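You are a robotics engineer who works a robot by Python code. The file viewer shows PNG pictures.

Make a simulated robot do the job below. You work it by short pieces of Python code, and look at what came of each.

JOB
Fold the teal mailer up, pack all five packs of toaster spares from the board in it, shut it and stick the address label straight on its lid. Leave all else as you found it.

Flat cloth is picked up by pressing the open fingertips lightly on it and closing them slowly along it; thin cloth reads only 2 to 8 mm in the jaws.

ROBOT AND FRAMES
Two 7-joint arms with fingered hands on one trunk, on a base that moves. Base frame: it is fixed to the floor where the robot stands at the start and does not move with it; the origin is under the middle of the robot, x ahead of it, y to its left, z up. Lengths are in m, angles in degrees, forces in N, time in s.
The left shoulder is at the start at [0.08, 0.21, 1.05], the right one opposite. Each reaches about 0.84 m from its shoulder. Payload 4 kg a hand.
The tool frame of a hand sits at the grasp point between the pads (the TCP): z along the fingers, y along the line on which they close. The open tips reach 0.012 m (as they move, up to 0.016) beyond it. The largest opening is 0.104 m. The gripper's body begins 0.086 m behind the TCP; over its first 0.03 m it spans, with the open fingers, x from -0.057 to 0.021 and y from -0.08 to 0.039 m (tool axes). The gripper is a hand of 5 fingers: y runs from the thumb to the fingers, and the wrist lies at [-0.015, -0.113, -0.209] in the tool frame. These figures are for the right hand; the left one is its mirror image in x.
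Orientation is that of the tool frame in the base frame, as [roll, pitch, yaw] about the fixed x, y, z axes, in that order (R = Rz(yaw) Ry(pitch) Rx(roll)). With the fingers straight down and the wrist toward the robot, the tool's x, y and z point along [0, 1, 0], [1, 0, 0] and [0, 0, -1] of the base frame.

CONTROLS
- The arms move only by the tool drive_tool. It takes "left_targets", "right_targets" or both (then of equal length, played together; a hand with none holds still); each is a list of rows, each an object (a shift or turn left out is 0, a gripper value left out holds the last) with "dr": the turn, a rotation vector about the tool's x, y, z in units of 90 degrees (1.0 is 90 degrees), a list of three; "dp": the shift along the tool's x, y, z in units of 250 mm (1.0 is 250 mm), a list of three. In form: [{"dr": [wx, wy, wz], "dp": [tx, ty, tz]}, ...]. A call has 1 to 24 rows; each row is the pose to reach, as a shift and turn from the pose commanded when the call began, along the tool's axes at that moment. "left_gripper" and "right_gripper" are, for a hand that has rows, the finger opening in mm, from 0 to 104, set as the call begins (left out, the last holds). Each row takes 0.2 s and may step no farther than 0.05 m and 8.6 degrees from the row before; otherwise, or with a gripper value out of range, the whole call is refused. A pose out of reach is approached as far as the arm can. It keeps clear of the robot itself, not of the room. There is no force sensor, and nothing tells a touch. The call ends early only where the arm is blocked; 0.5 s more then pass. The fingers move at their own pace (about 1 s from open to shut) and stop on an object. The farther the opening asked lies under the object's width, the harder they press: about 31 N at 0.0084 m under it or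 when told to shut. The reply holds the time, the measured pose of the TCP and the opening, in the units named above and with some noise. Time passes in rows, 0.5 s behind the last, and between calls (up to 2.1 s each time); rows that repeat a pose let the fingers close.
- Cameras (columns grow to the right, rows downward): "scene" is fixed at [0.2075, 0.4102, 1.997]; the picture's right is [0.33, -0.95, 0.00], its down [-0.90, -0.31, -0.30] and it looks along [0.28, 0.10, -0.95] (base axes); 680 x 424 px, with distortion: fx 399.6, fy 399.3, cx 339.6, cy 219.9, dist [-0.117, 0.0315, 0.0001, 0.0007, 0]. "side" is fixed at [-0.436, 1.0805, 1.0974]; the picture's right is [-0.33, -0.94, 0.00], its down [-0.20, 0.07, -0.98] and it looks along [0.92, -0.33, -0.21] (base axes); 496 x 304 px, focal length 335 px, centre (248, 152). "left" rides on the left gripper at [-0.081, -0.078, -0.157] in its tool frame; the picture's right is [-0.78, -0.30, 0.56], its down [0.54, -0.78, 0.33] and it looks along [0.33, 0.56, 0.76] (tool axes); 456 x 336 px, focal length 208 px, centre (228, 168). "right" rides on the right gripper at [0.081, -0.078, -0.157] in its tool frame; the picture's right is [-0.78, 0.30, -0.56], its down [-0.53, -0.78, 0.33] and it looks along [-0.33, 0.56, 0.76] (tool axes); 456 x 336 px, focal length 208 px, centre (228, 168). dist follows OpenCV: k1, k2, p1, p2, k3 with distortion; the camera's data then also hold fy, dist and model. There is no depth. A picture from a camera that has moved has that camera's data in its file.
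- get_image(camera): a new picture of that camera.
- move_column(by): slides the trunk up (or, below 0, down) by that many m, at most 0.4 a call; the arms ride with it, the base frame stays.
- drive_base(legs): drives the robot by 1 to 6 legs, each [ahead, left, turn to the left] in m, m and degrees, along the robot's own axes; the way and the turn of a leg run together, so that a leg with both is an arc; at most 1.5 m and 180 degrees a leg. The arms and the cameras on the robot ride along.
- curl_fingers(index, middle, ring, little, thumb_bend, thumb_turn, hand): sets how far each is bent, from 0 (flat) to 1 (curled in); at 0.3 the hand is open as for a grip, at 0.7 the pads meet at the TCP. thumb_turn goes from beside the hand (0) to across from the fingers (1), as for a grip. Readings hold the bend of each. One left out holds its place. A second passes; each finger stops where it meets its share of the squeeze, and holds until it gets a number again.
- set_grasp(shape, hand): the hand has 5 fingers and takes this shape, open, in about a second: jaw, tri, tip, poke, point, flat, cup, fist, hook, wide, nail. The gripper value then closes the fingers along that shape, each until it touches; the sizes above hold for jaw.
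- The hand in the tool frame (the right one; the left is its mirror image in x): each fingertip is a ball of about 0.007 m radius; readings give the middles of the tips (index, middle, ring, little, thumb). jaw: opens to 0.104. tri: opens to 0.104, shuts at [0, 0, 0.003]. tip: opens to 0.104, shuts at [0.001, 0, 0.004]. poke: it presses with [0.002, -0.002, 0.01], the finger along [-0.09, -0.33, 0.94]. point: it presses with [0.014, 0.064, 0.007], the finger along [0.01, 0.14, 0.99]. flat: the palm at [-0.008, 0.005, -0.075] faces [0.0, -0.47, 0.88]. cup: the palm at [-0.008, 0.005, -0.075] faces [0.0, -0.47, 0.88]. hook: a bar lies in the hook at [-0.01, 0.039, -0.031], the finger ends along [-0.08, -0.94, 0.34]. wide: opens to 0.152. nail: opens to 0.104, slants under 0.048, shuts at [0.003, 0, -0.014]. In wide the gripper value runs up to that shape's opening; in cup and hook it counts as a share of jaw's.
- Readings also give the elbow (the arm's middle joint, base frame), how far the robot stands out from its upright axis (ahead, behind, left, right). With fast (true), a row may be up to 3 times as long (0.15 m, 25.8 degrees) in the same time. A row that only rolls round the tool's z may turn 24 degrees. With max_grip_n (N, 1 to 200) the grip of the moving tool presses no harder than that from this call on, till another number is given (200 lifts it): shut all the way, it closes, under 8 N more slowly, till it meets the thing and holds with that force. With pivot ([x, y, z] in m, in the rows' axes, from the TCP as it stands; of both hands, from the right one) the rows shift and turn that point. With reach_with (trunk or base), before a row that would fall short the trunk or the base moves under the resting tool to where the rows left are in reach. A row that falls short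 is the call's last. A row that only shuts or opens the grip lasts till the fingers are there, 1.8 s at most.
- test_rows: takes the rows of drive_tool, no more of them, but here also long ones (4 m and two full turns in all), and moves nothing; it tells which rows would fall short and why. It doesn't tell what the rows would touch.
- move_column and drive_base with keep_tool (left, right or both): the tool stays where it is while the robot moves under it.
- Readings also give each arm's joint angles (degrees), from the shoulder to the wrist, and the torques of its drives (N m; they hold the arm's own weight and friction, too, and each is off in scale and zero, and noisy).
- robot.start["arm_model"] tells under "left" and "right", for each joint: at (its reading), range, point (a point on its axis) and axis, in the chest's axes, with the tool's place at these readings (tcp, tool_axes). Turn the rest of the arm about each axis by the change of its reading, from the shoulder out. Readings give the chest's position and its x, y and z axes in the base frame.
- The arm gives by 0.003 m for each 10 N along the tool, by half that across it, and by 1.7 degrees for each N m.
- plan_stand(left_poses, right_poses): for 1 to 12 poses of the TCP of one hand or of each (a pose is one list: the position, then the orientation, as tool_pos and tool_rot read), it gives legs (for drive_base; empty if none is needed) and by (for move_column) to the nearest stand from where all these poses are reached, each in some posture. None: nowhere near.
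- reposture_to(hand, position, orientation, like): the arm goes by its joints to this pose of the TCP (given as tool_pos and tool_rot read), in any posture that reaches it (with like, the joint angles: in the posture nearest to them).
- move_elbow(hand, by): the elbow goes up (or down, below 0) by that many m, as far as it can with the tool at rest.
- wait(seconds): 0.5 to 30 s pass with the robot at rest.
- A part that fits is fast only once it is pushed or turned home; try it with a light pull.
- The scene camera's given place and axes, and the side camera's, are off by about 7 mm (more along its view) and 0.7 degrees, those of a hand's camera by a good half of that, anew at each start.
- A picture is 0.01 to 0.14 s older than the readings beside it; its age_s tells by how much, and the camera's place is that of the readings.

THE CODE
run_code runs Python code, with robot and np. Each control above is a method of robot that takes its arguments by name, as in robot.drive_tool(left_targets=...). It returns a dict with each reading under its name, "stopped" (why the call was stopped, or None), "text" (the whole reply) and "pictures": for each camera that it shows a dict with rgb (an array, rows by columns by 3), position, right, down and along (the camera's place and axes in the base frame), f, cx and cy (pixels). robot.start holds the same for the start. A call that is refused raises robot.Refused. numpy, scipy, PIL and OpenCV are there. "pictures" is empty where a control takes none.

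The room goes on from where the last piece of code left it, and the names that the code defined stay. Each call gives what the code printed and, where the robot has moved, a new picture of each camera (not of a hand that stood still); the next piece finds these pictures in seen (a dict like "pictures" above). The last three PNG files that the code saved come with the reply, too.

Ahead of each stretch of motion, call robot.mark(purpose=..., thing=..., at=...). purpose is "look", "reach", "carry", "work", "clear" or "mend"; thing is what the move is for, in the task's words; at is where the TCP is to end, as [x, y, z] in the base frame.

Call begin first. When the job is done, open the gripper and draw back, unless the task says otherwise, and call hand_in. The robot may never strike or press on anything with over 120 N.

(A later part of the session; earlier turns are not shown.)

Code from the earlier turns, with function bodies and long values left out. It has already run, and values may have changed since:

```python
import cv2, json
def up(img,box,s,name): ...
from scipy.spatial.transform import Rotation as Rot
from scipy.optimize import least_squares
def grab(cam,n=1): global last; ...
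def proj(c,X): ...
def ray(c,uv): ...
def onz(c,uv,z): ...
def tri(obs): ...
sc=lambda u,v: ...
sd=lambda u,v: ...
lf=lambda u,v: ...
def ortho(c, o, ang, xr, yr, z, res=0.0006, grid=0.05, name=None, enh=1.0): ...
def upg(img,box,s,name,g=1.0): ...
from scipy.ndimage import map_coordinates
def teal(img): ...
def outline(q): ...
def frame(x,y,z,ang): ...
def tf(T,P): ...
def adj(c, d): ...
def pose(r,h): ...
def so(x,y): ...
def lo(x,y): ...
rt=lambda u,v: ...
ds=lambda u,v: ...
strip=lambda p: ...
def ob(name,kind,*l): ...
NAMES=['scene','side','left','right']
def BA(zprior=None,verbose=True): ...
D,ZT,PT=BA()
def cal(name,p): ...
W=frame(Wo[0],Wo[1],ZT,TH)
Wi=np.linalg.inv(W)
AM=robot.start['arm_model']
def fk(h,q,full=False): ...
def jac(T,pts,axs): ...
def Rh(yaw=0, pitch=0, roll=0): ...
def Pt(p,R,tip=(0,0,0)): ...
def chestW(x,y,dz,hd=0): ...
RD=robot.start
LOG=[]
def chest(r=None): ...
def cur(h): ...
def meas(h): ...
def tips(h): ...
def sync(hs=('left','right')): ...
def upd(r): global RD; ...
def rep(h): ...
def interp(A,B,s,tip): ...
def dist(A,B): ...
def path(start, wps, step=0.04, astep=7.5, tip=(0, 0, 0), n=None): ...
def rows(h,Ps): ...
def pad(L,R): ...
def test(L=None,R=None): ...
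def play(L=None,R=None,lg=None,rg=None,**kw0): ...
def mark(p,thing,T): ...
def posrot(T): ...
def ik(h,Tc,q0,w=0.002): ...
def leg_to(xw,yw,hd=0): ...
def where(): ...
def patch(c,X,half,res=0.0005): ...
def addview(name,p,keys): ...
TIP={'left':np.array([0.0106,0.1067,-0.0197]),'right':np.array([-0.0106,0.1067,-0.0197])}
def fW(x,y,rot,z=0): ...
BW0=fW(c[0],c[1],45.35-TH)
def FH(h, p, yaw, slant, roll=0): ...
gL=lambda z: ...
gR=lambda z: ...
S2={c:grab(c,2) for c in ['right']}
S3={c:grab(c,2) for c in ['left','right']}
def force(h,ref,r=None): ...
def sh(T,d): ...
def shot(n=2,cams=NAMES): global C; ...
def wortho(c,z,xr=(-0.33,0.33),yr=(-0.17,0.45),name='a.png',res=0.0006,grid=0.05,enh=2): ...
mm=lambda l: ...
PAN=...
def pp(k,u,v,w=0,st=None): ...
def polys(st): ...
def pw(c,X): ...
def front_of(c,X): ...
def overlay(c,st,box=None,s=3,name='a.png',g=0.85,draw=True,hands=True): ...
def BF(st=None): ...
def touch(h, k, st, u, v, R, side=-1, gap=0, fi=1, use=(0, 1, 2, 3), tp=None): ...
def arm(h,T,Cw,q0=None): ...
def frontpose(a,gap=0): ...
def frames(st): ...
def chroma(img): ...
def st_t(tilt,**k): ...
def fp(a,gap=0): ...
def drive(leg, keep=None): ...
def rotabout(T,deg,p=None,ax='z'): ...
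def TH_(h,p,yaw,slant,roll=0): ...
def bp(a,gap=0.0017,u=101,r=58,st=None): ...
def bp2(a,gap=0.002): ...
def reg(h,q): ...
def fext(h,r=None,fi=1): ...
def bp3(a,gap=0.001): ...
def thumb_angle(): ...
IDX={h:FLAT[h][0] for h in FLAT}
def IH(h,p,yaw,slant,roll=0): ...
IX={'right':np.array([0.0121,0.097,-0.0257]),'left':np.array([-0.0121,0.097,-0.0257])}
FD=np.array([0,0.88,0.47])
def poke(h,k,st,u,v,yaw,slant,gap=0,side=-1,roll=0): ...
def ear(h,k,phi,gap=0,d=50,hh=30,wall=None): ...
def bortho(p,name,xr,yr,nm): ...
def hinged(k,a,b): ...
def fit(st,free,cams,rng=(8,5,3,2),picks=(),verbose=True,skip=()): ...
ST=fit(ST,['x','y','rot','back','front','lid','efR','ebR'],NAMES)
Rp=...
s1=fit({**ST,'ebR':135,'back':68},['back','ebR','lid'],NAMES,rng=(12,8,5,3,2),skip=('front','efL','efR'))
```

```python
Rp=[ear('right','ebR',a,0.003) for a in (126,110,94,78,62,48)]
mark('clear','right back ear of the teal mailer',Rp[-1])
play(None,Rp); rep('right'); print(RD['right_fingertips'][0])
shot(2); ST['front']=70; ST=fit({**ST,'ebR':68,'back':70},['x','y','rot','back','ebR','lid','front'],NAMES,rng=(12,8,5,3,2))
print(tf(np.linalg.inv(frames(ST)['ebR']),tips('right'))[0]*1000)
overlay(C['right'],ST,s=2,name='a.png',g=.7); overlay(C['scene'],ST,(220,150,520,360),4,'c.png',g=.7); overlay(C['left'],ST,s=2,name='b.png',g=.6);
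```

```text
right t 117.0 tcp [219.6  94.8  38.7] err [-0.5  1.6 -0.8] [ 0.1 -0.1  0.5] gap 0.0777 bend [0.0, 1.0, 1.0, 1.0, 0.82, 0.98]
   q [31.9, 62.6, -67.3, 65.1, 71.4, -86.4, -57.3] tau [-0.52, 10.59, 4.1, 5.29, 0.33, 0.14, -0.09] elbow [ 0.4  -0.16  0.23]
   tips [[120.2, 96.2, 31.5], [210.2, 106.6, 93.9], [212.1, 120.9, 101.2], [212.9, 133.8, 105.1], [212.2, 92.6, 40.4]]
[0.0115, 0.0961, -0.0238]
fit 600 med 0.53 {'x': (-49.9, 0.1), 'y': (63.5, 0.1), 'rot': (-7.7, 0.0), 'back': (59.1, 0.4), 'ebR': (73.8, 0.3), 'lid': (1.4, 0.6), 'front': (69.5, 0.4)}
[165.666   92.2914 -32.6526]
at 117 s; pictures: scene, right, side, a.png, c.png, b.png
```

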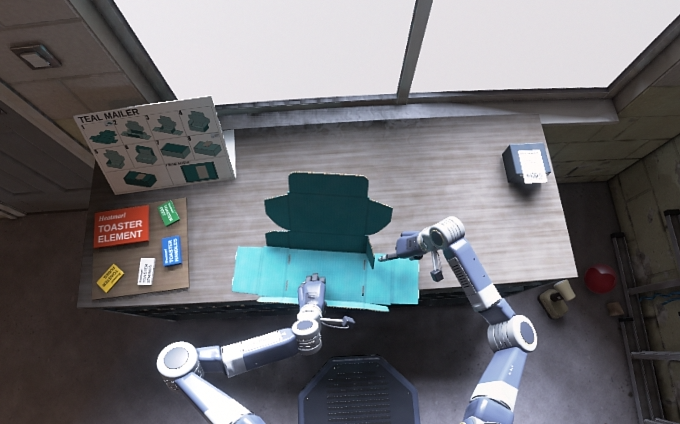

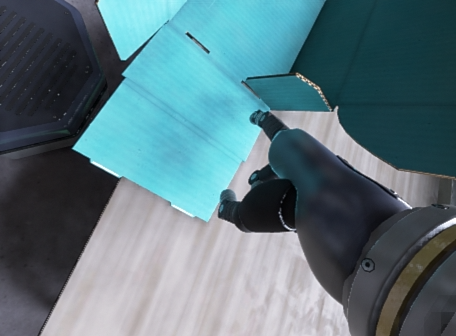

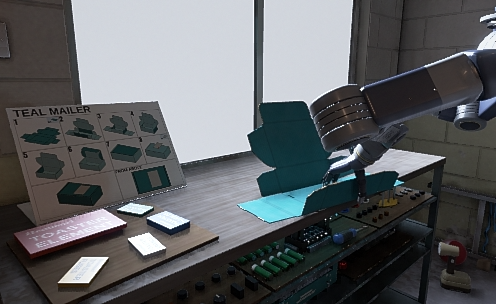

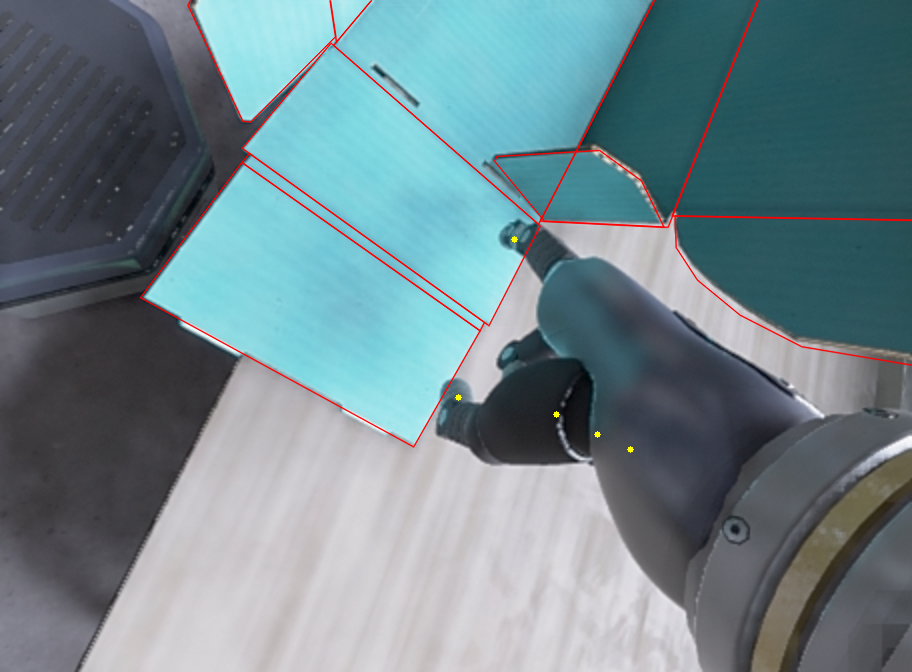

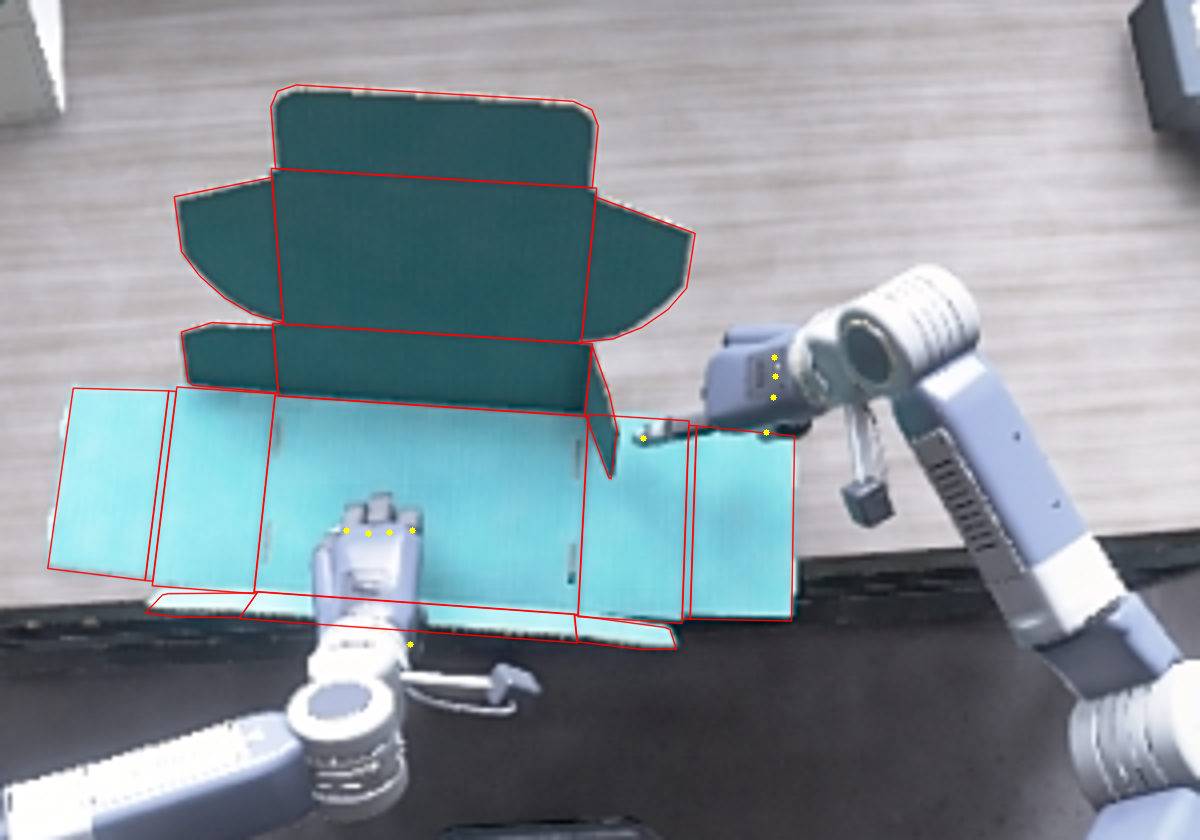

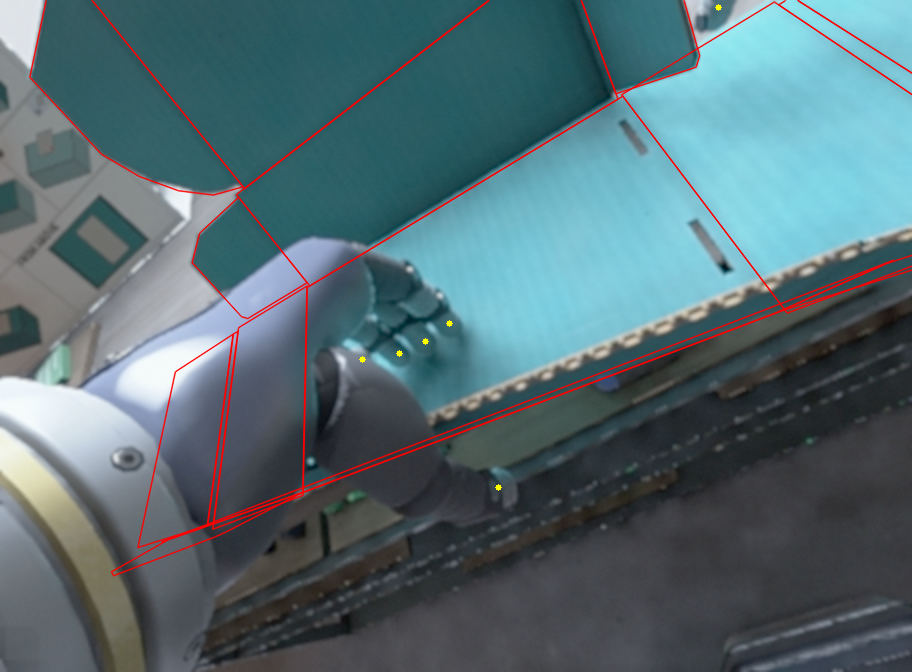

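```python
def pivot(T,deg,axis,p):
    R=Rot.from_rotvec(np.array(axis,float)*np.radians(deg)).as_matrix(); M=np.eye(4); M[:3,:3]=R; M[:3,3]=np.array(p)-R@np.array(p); return M@T
tp=np.array(RD['left_fingertips'][1]); H9=pivot(cur('left'),-9,BF()[:3,0],tf(cur('left'),tp)[0])
ST['front']=84
def ear(h,k,phi,gap=0,d=50,hh=28,wall=None):
    s=1 if h=='right' else -1; back=k[1]=='b'; wn='back' if back else 'front'
    w=wall if wall is not None else ST[wn]+8*max(np.cos(np.radians(phi)),-1 if back else 0)*min(1,max(phi,0)/15)
    yaw=np.interp(phi,[0,70,150],[92,88,62] if back else [48,62,100])
    return poke(h,k,{**ST,k:phi,wn:w},s*(120.2+d),(76.7+hh)*(1 if back else -1),s*yaw,46,gap)
E0=ear('right','efR',-4,0.018,wall=78)
Rp=path(cur('right'),[BF()@IH('right',(0.21,-0.04,0.06),70,46),BF()@IH('right',(0.215,-0.112,0.045),52,46),E0],tip=IX['right'],step=0.035)
Lp=path(cur('left'),[H9],n=4,tip=tp)
Rp2=[ear('right','efR',a) for a in np.linspace(0,140,13)]
test(Lp,Rp+Rp2)
mark('reach','right front ear of the teal mailer',E0)
play(Lp,Rp); rep('left'); print(fext('left'))
shot(1); ST=fit(ST,['x','y','rot','back','front'],['scene','right','side'],rng=(12,8,5,3,2))
overlay(C['right'],ST,s=2,name='a.png',g=.7); overlay(C['side'],ST,(210,60,440,240),5,'c.png',g=.7); overlay(C['left'],ST,s=2,name='b.png',g=.6);
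```

```text
every row is in reach
left fingertips at the last pose, as now bent (base frame): [[0.364, 0.536, 0.763], [0.357, 0.551, 0.762], [0.351, 0.566, 0.764], [0.349, 0.582, 0.776], [0.284, 0.509, 0.776]]
right fingertips at the last pose, as now bent (base frame): [[0.375, 0.44, 0.789], [0.427, 0.366, 0.853], [0.441, 0.37, 0.86], [0.454, 0.376, 0.863], [0.416, 0.357, 0.798]]
left t 119.3 tcp [-65.7   0.3  22.1] err [1.  3.2 8.9] [1.7 0.3 0.2] gap 0.0697 bend [0.43, 0.43, 0.43, 0.43, 0.43, 0.99]
   q [42.4, 72.9, -107.8, 108.5, 38.5, -69.1, 81.2] tau [0.49, 7.18, -0.94, -1.96, 0.53, -0.58, 0.17] elbow [-0.38 -0.16  0.29]
   tips [[-59.5, 42.0, 13.5], [-76.7, 41.5, 12.3], [-92.5, 42.1, 15.0], [-107.9, 44.8, 26.4], [-64.9, -42.6, 24.7]]
[ 1.7 -4.2 16.5]
fit 527 med 0.59 {'x': (-50.8, 0.3), 'y': (62.3, 0.2), 'rot': (-7.5, 0.1), 'back': (59.1, 0.1), 'front': (75.6, 0.3)}
at 119 s; pictures: scene, right, left, side, a.png, c.png, b.png
```

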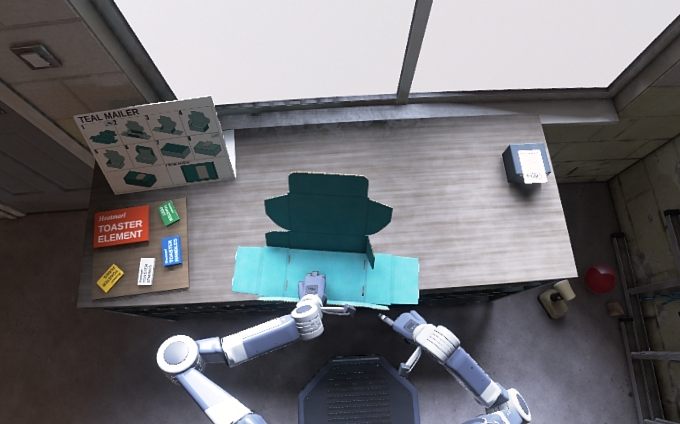

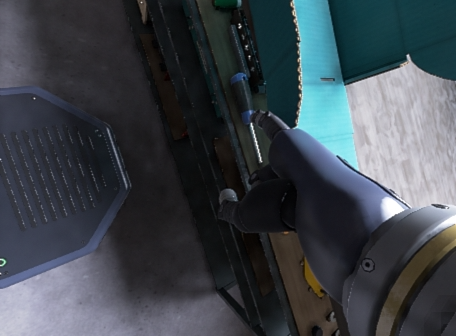

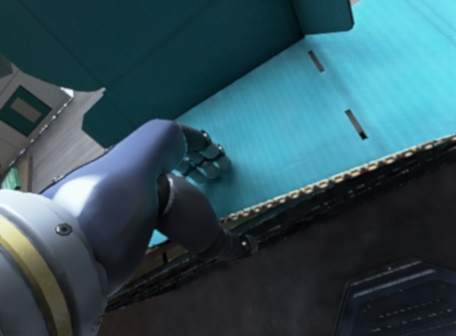

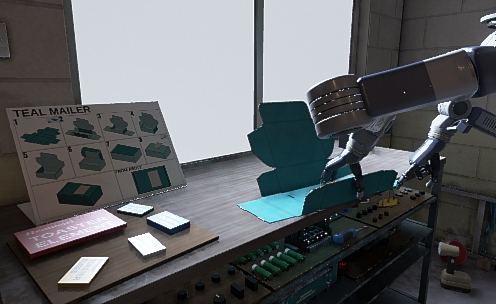

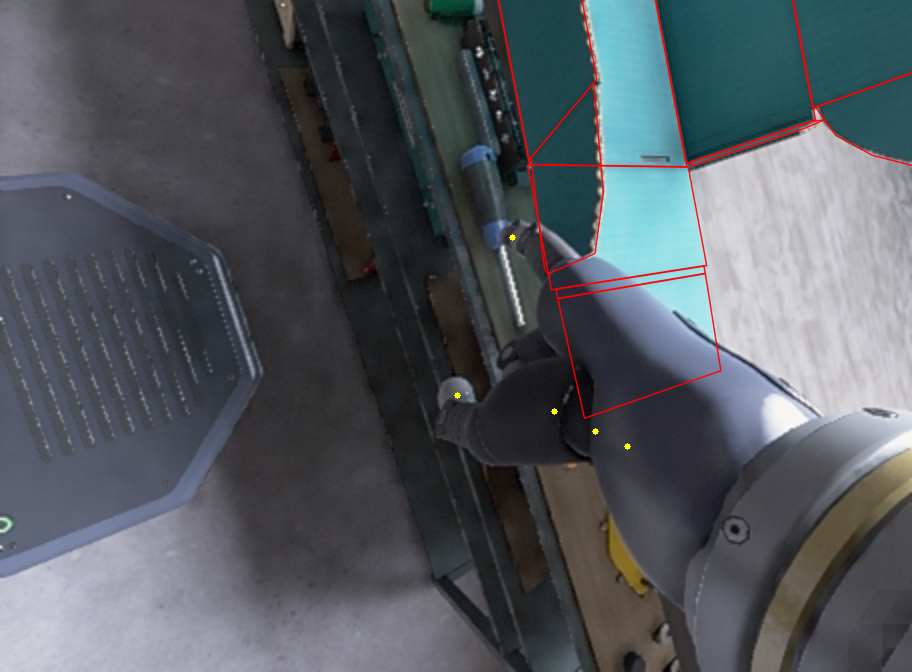

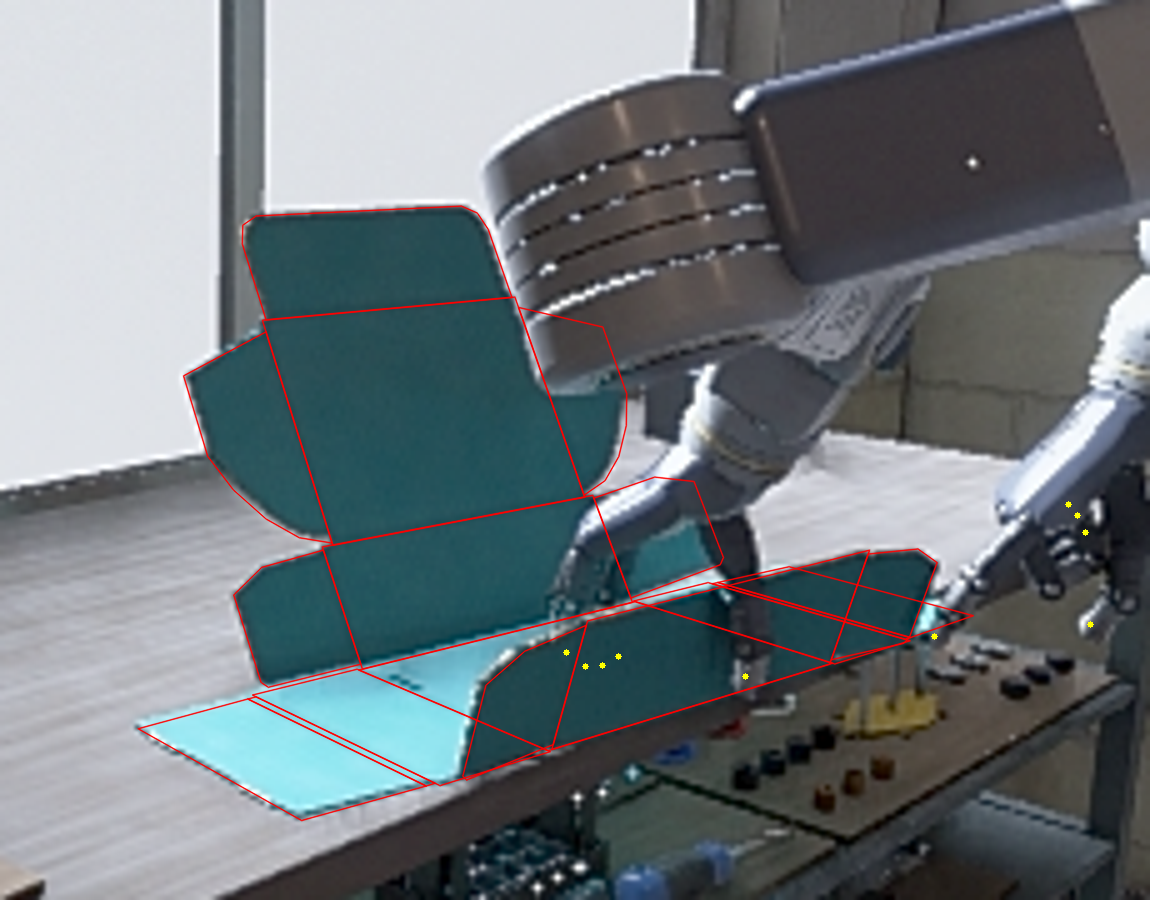

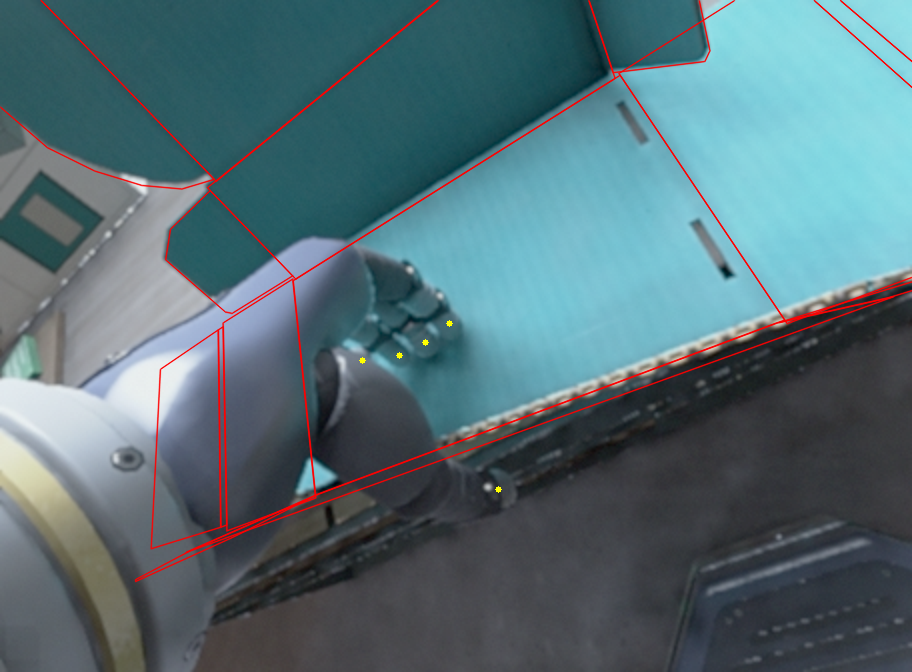

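```python
import inspect
print(ST)
where()
for h in ('left','right'): rep(h)
shot(1)
overlay(C['side'],ST,(210,60,440,240),4,'a.png')
overlay(C['scene'],ST,(220,150,520,360),3,'b.png')
overlay(C['right'],ST,(0,0,456,336),2,'c.png')
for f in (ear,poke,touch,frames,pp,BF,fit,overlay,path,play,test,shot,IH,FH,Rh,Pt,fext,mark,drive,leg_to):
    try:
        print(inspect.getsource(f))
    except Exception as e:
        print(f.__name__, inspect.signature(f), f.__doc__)
```

```text
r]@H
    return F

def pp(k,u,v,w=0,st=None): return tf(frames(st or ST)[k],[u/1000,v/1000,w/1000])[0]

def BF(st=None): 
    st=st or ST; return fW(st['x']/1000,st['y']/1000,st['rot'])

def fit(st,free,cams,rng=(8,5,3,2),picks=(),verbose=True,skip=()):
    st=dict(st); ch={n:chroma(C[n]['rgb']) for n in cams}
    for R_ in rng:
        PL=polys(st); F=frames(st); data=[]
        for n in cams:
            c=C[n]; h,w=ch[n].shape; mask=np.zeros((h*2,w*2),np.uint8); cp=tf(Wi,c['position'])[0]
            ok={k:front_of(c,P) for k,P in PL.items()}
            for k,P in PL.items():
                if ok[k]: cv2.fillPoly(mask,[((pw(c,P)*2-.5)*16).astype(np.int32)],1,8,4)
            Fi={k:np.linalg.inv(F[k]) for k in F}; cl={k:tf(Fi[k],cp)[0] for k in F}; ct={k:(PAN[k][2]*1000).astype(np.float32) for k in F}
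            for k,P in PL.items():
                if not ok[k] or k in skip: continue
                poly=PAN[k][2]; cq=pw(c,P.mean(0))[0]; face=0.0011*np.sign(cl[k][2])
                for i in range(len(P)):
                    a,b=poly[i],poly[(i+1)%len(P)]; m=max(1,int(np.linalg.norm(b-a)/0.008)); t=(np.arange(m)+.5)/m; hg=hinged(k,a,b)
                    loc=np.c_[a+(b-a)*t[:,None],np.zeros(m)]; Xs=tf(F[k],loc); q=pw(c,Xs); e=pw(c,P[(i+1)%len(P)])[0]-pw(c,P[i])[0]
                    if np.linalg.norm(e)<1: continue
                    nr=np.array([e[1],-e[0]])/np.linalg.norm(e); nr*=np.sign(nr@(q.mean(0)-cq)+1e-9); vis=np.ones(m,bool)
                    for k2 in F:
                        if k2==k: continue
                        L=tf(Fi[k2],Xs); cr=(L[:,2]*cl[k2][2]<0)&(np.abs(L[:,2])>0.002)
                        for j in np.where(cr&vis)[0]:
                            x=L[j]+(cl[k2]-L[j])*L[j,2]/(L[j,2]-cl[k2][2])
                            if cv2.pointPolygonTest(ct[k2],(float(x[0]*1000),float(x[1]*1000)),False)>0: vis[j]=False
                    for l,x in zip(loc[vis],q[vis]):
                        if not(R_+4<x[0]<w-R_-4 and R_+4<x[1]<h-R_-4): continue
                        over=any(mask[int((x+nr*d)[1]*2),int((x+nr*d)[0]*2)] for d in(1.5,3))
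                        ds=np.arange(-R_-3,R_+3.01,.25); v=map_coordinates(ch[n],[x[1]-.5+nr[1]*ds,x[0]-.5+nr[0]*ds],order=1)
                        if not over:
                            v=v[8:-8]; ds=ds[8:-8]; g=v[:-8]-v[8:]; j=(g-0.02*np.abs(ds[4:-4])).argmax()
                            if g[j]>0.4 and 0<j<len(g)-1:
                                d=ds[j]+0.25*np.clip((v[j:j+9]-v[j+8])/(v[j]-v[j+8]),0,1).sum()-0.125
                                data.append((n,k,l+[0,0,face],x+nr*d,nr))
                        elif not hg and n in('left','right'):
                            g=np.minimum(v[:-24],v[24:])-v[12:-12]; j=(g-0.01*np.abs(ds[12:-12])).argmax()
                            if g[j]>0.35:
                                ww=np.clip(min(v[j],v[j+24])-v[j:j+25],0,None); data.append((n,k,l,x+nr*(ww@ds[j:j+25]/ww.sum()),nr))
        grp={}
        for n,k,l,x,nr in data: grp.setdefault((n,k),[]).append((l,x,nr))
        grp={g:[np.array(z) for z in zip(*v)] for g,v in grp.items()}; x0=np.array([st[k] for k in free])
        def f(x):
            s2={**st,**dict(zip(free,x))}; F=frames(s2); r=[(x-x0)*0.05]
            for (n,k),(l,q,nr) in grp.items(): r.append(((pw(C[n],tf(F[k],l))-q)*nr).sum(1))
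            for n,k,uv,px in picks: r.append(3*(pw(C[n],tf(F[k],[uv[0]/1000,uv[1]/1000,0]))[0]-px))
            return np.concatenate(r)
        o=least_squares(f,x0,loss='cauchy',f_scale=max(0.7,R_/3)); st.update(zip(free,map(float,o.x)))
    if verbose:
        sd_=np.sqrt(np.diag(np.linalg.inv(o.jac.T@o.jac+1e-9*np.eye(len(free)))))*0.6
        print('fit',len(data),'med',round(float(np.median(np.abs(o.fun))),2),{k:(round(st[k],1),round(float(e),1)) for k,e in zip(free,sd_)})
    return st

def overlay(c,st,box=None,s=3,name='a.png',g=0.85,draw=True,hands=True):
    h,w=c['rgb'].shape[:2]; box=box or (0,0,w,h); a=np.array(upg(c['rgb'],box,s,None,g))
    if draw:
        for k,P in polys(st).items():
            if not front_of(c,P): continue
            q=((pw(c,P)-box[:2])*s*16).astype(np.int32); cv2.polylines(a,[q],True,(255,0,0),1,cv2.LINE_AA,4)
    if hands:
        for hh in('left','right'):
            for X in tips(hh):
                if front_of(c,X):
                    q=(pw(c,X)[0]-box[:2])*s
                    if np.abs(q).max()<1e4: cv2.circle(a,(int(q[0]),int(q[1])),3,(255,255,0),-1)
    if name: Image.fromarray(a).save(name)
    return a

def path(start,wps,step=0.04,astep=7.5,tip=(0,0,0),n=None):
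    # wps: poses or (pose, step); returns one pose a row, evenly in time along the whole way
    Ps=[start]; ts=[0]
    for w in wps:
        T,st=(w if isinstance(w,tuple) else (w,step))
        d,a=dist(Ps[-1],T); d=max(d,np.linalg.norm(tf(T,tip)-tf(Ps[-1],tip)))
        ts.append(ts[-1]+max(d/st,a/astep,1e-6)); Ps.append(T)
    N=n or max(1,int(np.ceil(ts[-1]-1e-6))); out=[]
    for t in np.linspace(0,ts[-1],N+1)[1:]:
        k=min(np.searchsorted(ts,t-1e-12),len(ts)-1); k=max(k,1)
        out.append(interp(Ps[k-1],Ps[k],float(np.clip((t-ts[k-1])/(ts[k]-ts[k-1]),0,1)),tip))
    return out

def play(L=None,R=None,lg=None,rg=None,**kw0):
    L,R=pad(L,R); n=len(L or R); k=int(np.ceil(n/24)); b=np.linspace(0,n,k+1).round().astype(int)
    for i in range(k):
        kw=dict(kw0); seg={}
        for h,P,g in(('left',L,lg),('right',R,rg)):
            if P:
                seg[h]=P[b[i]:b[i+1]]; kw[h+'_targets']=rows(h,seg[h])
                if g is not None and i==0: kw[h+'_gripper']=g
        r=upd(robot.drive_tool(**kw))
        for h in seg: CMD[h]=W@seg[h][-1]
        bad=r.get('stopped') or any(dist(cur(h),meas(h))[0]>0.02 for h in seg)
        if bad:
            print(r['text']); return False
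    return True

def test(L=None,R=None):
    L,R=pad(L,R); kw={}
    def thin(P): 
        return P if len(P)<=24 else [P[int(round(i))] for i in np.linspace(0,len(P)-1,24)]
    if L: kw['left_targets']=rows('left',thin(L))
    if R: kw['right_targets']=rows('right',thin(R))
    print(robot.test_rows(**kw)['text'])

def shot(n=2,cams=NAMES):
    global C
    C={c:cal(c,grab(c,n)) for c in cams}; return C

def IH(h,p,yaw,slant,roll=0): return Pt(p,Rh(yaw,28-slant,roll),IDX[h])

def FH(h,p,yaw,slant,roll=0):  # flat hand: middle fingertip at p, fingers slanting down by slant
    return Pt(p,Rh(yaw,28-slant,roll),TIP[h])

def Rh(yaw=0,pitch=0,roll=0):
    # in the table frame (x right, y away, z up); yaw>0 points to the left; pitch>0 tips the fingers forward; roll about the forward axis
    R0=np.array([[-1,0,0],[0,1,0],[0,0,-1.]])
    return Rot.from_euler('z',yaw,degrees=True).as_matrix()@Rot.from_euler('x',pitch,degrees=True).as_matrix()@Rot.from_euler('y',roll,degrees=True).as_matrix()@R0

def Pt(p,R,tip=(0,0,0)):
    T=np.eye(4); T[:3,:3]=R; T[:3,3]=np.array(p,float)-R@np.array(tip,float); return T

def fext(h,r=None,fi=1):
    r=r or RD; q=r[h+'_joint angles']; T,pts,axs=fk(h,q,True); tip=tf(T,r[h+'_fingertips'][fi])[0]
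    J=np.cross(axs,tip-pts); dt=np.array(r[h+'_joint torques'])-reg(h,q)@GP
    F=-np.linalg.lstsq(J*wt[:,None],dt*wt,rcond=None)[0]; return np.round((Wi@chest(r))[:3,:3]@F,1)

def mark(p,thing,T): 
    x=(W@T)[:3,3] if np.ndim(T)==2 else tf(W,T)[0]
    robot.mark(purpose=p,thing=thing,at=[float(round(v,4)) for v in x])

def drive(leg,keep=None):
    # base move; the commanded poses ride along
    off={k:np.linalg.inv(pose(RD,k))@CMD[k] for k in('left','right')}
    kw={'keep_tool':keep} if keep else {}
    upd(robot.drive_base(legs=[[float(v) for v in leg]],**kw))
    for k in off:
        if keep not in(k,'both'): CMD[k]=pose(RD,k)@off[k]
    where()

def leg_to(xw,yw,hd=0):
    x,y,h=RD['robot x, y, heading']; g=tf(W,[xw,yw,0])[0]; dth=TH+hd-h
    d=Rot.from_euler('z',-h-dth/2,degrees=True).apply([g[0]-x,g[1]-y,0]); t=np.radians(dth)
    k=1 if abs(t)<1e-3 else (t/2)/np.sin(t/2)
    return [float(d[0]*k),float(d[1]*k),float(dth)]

at 119 s; pictures: a.png, b.png, c.png
```

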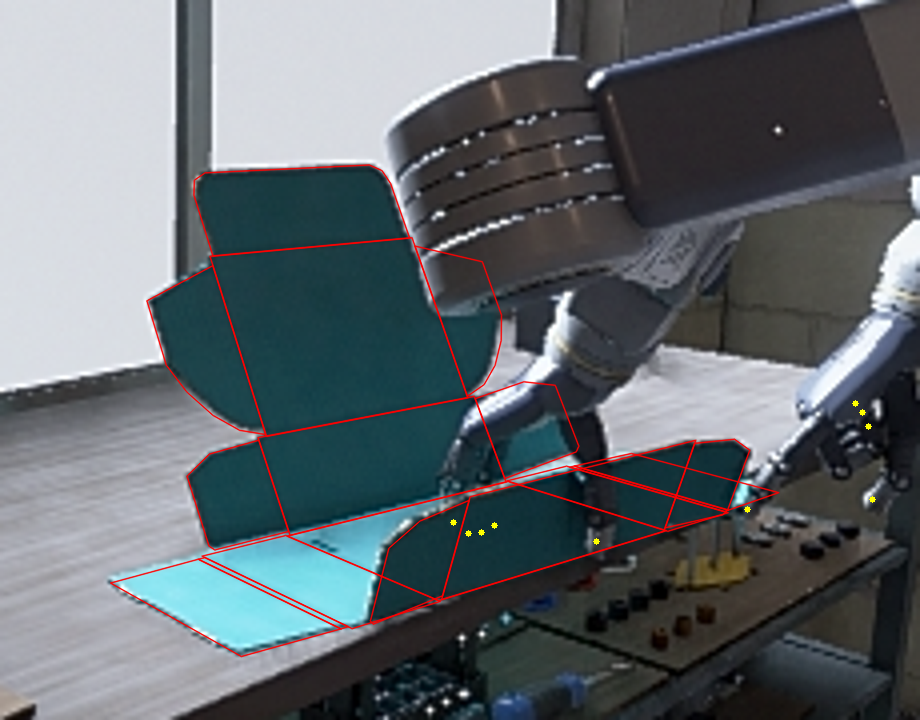

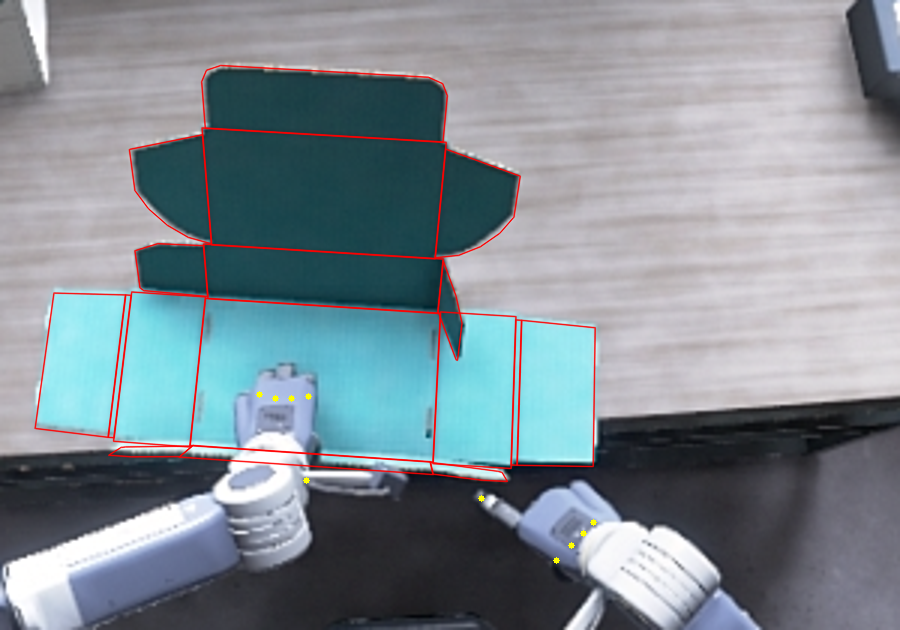

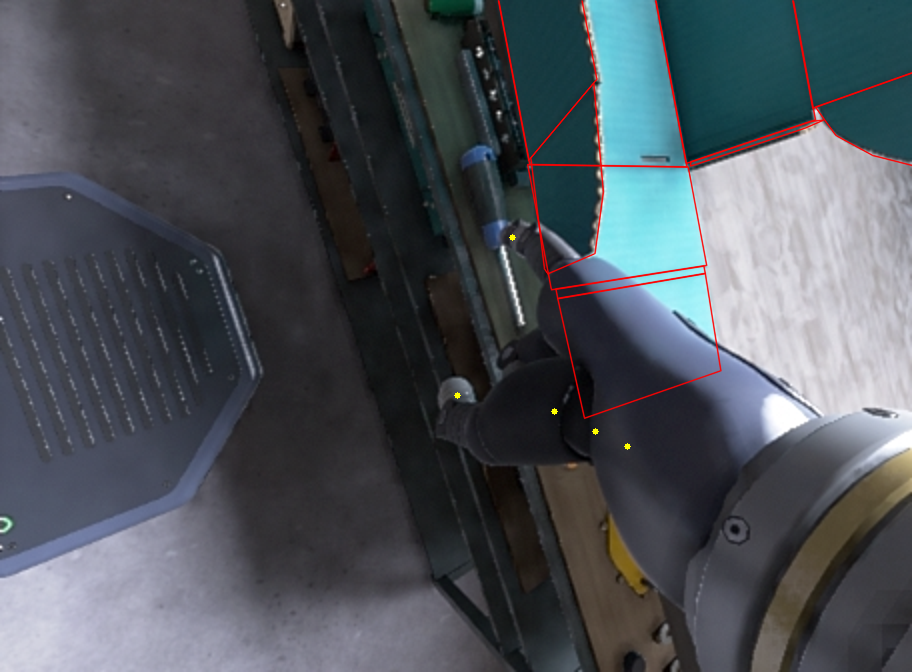

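```python
print({k:(v[0],v[1],np.round(v[2]*1000,1).tolist()) for k,v in PAN.items()})
print(ST); where()
for h in ('left','right'): rep(h); print(np.round(tips(h),4)); print(fext(h))
print(IDX,TIP)
```

```text
{'base': (None, None, [[-123.0, -76.7], [123.0, -76.7], [123.0, 76.7], [-123.0, 76.7]]), 'front': ('base', ((0, -76.7), (0, -1)), [[-120.2, -76.7], [-120.2, -155.3], [120.2, -155.3], [120.2, -76.7]]), 'back': ('base', ((0, 76.7), (0, 1)), [[-120.2, 76.7], [120.2, 76.7], [120.2, 154.8], [-120.2, 154.8]]), 'lid': ('back', ((0, 154.5), (0, 1)), [[-112.0, 154.5], [112.0, 154.5], [112.0, 305.0], [-112.0, 305.0]]), 'tuck': ('lid', ((0, 305), (0, 1)), [[-109.0, 305.0], [109.0, 305.0], [109.0, 358.0], [104.0, 371.0], [91.0, 377.0], [-91.0, 377.0], [-104.0, 371.0], [-109.0, 358.0]]), 'efL': ('front', ((-120.2, 0), (-1, 0)), [[-120.2, -79.8], [-188.5, -79.8], [-192.3, -83.5], [-192.3, -137.0], [-167.5, -149.8], [-120.2, -152.7]]), 'ebL': ('back', ((-120.2, 0), (-1, 0)), [[-120.2, 79.8], [-188.5, 79.8], [-192.3, 83.5], [-192.3, 137.0], [-167.5, 149.8], [-120.2, 152.7]]), 'wL': ('lid', ((-112, 0), (-1, 0)), [[-112.0, 156.0], [-135.0, 163.0], [-155.0, 178.0], [-172.0, 199.0], [-183.0, 222.0], [-183.0, 274.0], [-112.0, 297.0]]), 'oL': ('base', ((-123, 0), (-1, 0)), [[-123.0, -78.3], [-201.5, -78.3], [-201.5, 78.3], [-123.0, 78.3]]), 'sL': ('oL', ((-201.5, 0), (-1, 0)), [[-201.5, -74.7], [-207.5, -74.7], [-207.5, 74.7], [-201.5, 74.7]]), 'iL': ('sL', ((-207.5, 0), (-1, 0)), [[-207.5, -74.7], [-284.2, -71.5], [-284.2, 71.5], [-207.5, 74.7]]), 'efR': ('front', ((120.2, 0), (1, 0)), [[120.2, -79.8], [188.5, -79.8], [192.3, -83.5], [192.3, -137.0], [167.5, -149.8], [120.2, -152.7]]), 'ebR': ('back', ((120.2, 0), (1, 0)), [[120.2, 79.8], [188.5, 79.8], [192.3, 83.5], [192.3, 137.0],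 [167.5, 149.8], [120.2, 152.7]]), 'wR': ('lid', ((112, 0), (1, 0)), [[112.0, 156.0], [135.0, 163.0], [155.0, 178.0], [172.0, 199.0], [183.0, 222.0], [183.0, 274.0], [112.0, 297.0]]), 'oR': ('base', ((123, 0), (1, 0)), [[123.0, -78.3], [201.5, -78.3], [201.5, 78.3], [123.0, 78.3]]), 'sR': ('oR', ((201.5, 0), (1, 0)), [[201.5, -74.7], [207.5, -74.7], [207.5, 74.7], [201.5, 74.7]]), 'iR': ('sR', ((207.5, 0), (1, 0)), [[207.5, -74.7], [284.2, -71.5], [284.2, 71.5], [207.5, 74.7]])}
{'front': 75.59025826215465, 'back': 59.07609991980261, 'lid': 1.3856471960028351, 'tuck': 0.0, 'efL': -5, 'ebL': -2, 'wL': 0.0, 'oL': 0.0, 'sL': 0.0, 'iL': 0.0, 'efR': -4, 'ebR': 73.84111772842013, 'wR': 4, 'oR': 0.0, 'sR': 0.0, 'iR': 0.0, 'x': -50.76756686313042, 'y': 62.26758595195582, 'rot': -7.522376021964304, 'tilt': 0, 'roll': 0, 'z': 0}
robot in W [ 0.0334 -0.449   0.    ] hd -0.77 chest z 1.1317
left t 119.3 tcp [-65.7   0.3  22.1] err [1.  3.2 8.9] [1.7 0.3 0.2] gap 0.0697 bend [0.43, 0.43, 0.43, 0.43, 0.43, 0.99]
   q [42.4, 72.9, -107.8, 108.5, 38.5, -69.1, 81.2] tau [0.49, 7.18, -0.94, -1.96, 0.53, -0.58, 0.17] elbow [-0.38 -0.16  0.29]
   tips [[-59.5, 42.0, 13.5], [-76.7, 41.5, 12.3], [-92.5, 42.1, 15.0], [-107.9, 44.8, 26.4], [-64.9, -42.6, 24.7]]
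[[-0.0595  0.042   0.0135]
 [-0.0767  0.0415  0.0123]
 [-0.0925  0.0421  0.015 ]
 [-0.1079  0.0448  0.0264]
 [-0.0649 -0.0426  0.0247]]
[ 1.7 -4.2 16.5]
right t 119.3 tcp [ 177.9 -138.6   24.5] err [ 2.1  0.5 -2.3] [ 0.1 -0.   0.4] gap 0.0777 bend [0.0, 1.0, 1.0, 1.0, 0.82, 0.98]
   q [74.2, 31.8, -99.9, 125.5, 34.0, -95.7, 2.0] tau [-0.1, 2.62, 2.05, 6.67, 0.08, 0.42, -0.13] elbow [ 0.4  -0.35  0.12]
   tips [[104.8, -71.2, 17.6], [178.9, -123.6, 79.7], [189.9, -114.3, 87.0], [199.0, -105.2, 90.9], [171.0, -135.2, 26.2]]
[[ 0.1048 -0.0712  0.0176]
 [ 0.1789 -0.1236  0.0797]
 [ 0.1899 -0.1143  0.087 ]
 [ 0.199  -0.1052  0.0909]
 [ 0.171  -0.1352  0.0262]]
[-0.4  3.6 -8.7]
{'left': array([-0.0121,  0.0957, -0.025 ]), 'right': array([ 0.0121,  0.0957, -0.025 ])} {'left': array([ 0.0106,  0.1067, -0.0197]), 'right': array([-0.0106,  0.1067, -0.0197])}
at 119 s; pictures: none, as the robot has not moved
```

```python
Rp=[ear('right','efR',a) for a in np.linspace(0,140,13)]
P=path(cur('right'),Rp,step=0.016,astep=7.5,tip=IX['right'])
print(len(P)); test(None,P)
mark('work','right front ear of the mailer',P[-1])
play(None,P)
rep('right'); print(fext('right',fi=0),fext('left'))
shot(1)
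st={**ST,'efR':135}
st=fit(st,['x','y','rot','efR','front','back'],['scene','side','right'])
overlay(C['side'],st,(210,60,440,240),4,'a.png')
overlay(C['scene'],st,(220,150,520,360),3,'b.png')
overlay(C['right'],st,(0,0,456,336),2,'c.png')
```

```text
12
every row is in reach
right fingertips at the last pose, as now bent (base frame): [[0.369, 0.439, 0.795], [0.421, 0.365, 0.858], [0.435, 0.369, 0.865], [0.448, 0.375, 0.868], [0.41, 0.356, 0.804]]
right t 122.2 tcp [131.4  16.8  41.7] err [-0.6  2.3 -1.3] [ 0.2 -0.1  0.2] gap 0.0875 bend [0.0, 1.0, 1.0, 1.0, 0.82, 0.98]
   q [30.0, 56.2, -71.0, 84.6, 66.4, -88.7, -42.9] tau [-0.4, 7.49, 3.74, 5.64, 0.44, 0.2, -0.09] elbow [ 0.39 -0.17  0.2 ]
   tips [[22.5, 7.8, 41.9], [120.9, 27.6, 96.9], [121.5, 42.0, 104.2], [121.0, 54.9, 108.2], [124.2, 14.0, 43.4]]
[ 1.1  2.5 -0.5] [ 1.5 -4.2 15.8]
fit 560 med 0.58 {'x': (-49.3, 0.1), 'y': (63.0, 0.2), 'rot': (-7.5, 0.0), 'efR': (144.4, 0.4), 'front': (76.9, 0.2), 'back': (59.1, 0.1)}
at 124 s; pictures: scene, right, side, a.png, b.png, c.png
```

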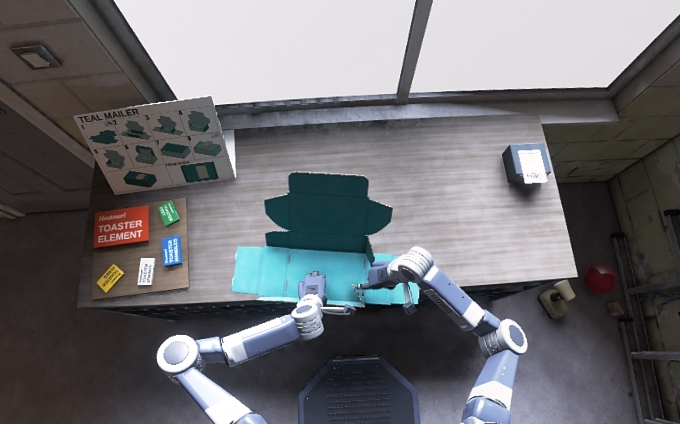

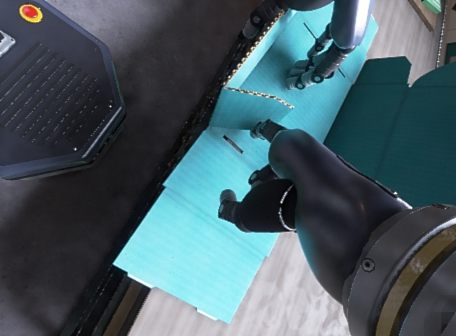

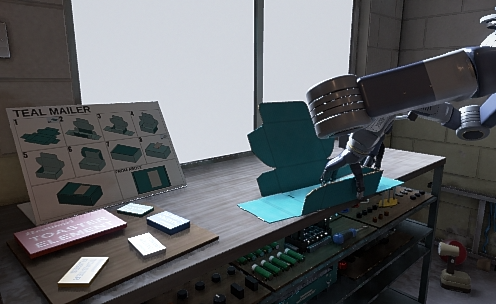

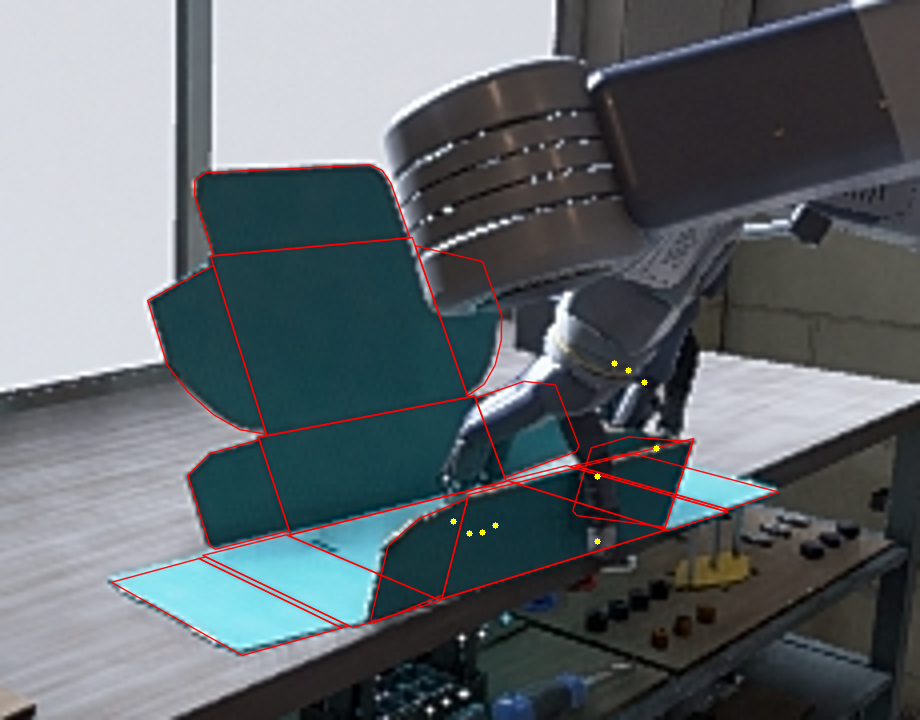

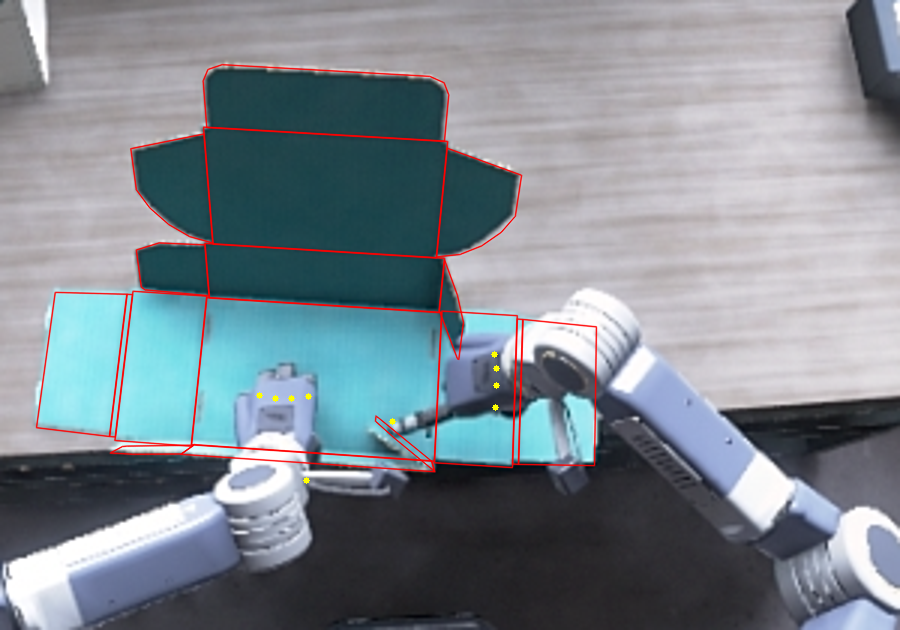

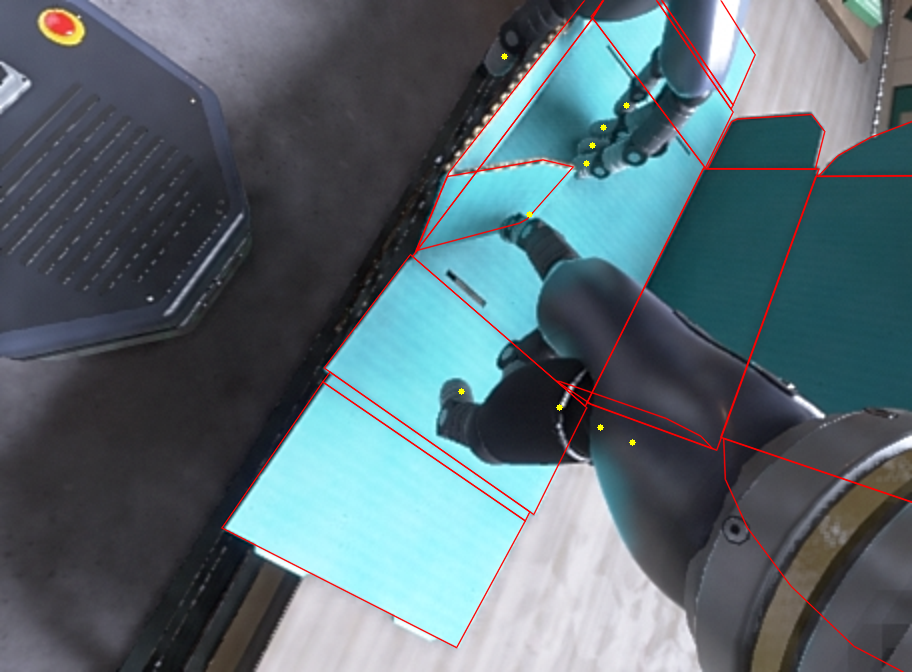

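```python
ST.update(st)
prev=None
for r in LOG:
    for h in('right','left'):
        if h+'_shape' in r:
            key=(h,r[h+'_shape'],tuple(np.round(r[h+'_bend'],1)))
            if key not in globals().setdefault('_seen',set()):
                _seen.add(key); print(r['time_s'],h,r[h+'_shape'],r[h+'_bend'],r[h+'_finger_gap'],np.round(np.array(r[h+'_fingertips'])*1000).astype(int).tolist())
print([ (r['time_s'],r['right_shape']) for i,r in enumerate(LOG) if 'right_shape' in r and (i==0 or r['right_shape']!=LOG[i-1].get('right_shape'))])
print(AM['right']['range'],AM['left']['range'],FD)
shot(3)
overlay(C['left'],ST,(0,0,456,336),2,'a.png',g=0.7)
overlay(C['right'],ST,(200,0,360,120),6,'b.png',g=0.6)
overlay(C['side'],ST,(300,110,400,210),8,'c.png',g=0.6,draw=False)
```

```text
1.6 right jaw [0.3, 0.3, 0.3, 0.3, 0.3, 0.97] 0.1035 [[6, 58, 4], [-11, 59, 4], [-28, 60, 0], [-43, 57, -20], [0, -60, 2]]
1.6 left jaw [0.3, 0.3, 0.3, 0.3, 0.3, 0.97] 0.1036 [[-6, 58, 3], [11, 59, 4], [28, 60, 0], [43, 57, -18], [1, -59, 2]]
5.2 left flat [0.0, 0.02, 0.03, 0.02, 0.33, 0.09] 0.0 [[-13, 96, -24], [11, 105, -17], [32, 94, -20], [54, 74, -35], [-48, 51, -44]]
6.1 right flat [0.0, 0.02, 0.03, 0.02, 0.33, 0.13] 0.0002 [[11, 96, -24], [-9, 104, -17], [-32, 94, -20], [-54, 74, -33], [49, 52, -45]]
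6.1 left flat [0.0, 0.0, 0.01, 0.01, 0.32, 0.0] 0.0961 [[-12, 96, -25], [11, 107, -20], [31, 97, -24], [54, 74, -35], [-41, 56, -47]]
10.6 right flat [0.0, 0.0, 0.0, 0.01, 0.7, 0.0] 0.0961 [[11, 96, -24], [-10, 106, -20], [-32, 98, -24], [-53, 74, -34], [41, 58, -46]]
50.8 left jaw [0.3, 0.28, 0.28, 0.28, 0.32, 0.91] 0.0983 [[-6, 58, 3], [10, 62, 4], [27, 63, -1], [44, 58, -20], [-9, -53, 4]]
54.9 left jaw [0.53, 0.53, 0.53, 0.53, 0.53, 1.0] 0.0447 [[-6, 29, 4], [11, 29, 4], [28, 30, 0], [43, 31, -12], [0, -30, 3]]
58.9 left jaw [0.61, 0.6, 0.61, 0.6, 0.61, 1.0] 0.0228 [[-6, 19, 4], [11, 19, 4], [27, 20, 0], [43, 22, -12], [-1, -19, 2]]
60.2 left jaw [0.7, 0.71, 0.71, 0.71, 0.68, 1.0] 0.0001 [[-6, 1, 4], [11, 5, 3], [28, 4, 1], [43, 2, -13], [0, -12, 3]]
61.2 right fingers [0.0, 0.0, 0.0, 0.0, 0.97, 0.0] 0.0511 [[11, 96, -24], [-12, 106, -19], [-32, 98, -24], [-55, 77, -37], [40, 44, -54]]
73.6 left jaw [0.45, 0.5, 0.5, 0.5, 0.45, 0.99] 0.0629 [[-4, 39, 4], [11, 35, 2], [27, 33, 0], [42, 36, -12], [-1, -41, 3]]
75.7 right flat [0.0, 0.01, 0.0, 0.0, 0.32, 0.0] 0.0001 [[12, 97, -26], [-11, 106, -20], [-32, 98, -24], [-55, 77, -37], [40, 57, -47]]
90.3 left jaw [0.43, 0.44, 0.43, 0.44, 0.43, 0.99] 0.0691 [[-6, 42, 4], [11, 42, 2], [27, 42, 0], [42, 43, -13], [-1, -43, 3]]
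102.7 right fingers [0.0, 0.4, 0.43, 0.48, 0.8, 0.29] 0.0896 [[12, 97, -26], [-11, 44, 7], [-32, 40, 4], [-57, 36, -15], [70, 9, -27]]
108.8 right fingers [0.0, 1.0, 1.0, 1.0, 0.82, 0.98] 0.0784 [[12, 97, -26], [-11, -7, -56], [-25, -9, -63], [-38, -9, -67], [3, 6, -4]]
[(1.6, 'jaw'), (6.1, 'flat'), (61.2, 'fingers'), (62.1, 'flat'), (102.7, 'fingers')]
[[-107.0, 107.0], [-66.0, 124.0], [-147.0, 147.0], [2.0, 147.0], [-164.0, 164.0], [-115.0, 115.0], [-172.0, 172.0]] [[-107.0, 107.0], [-66.0, 124.0], [-147.0, 147.0], [2.0, 147.0], [-164.0, 164.0], [-115.0, 115.0], [-172.0, 172.0]] [0.   0.88 0.47]
at 124 s; pictures: a.png, b.png, c.png
```

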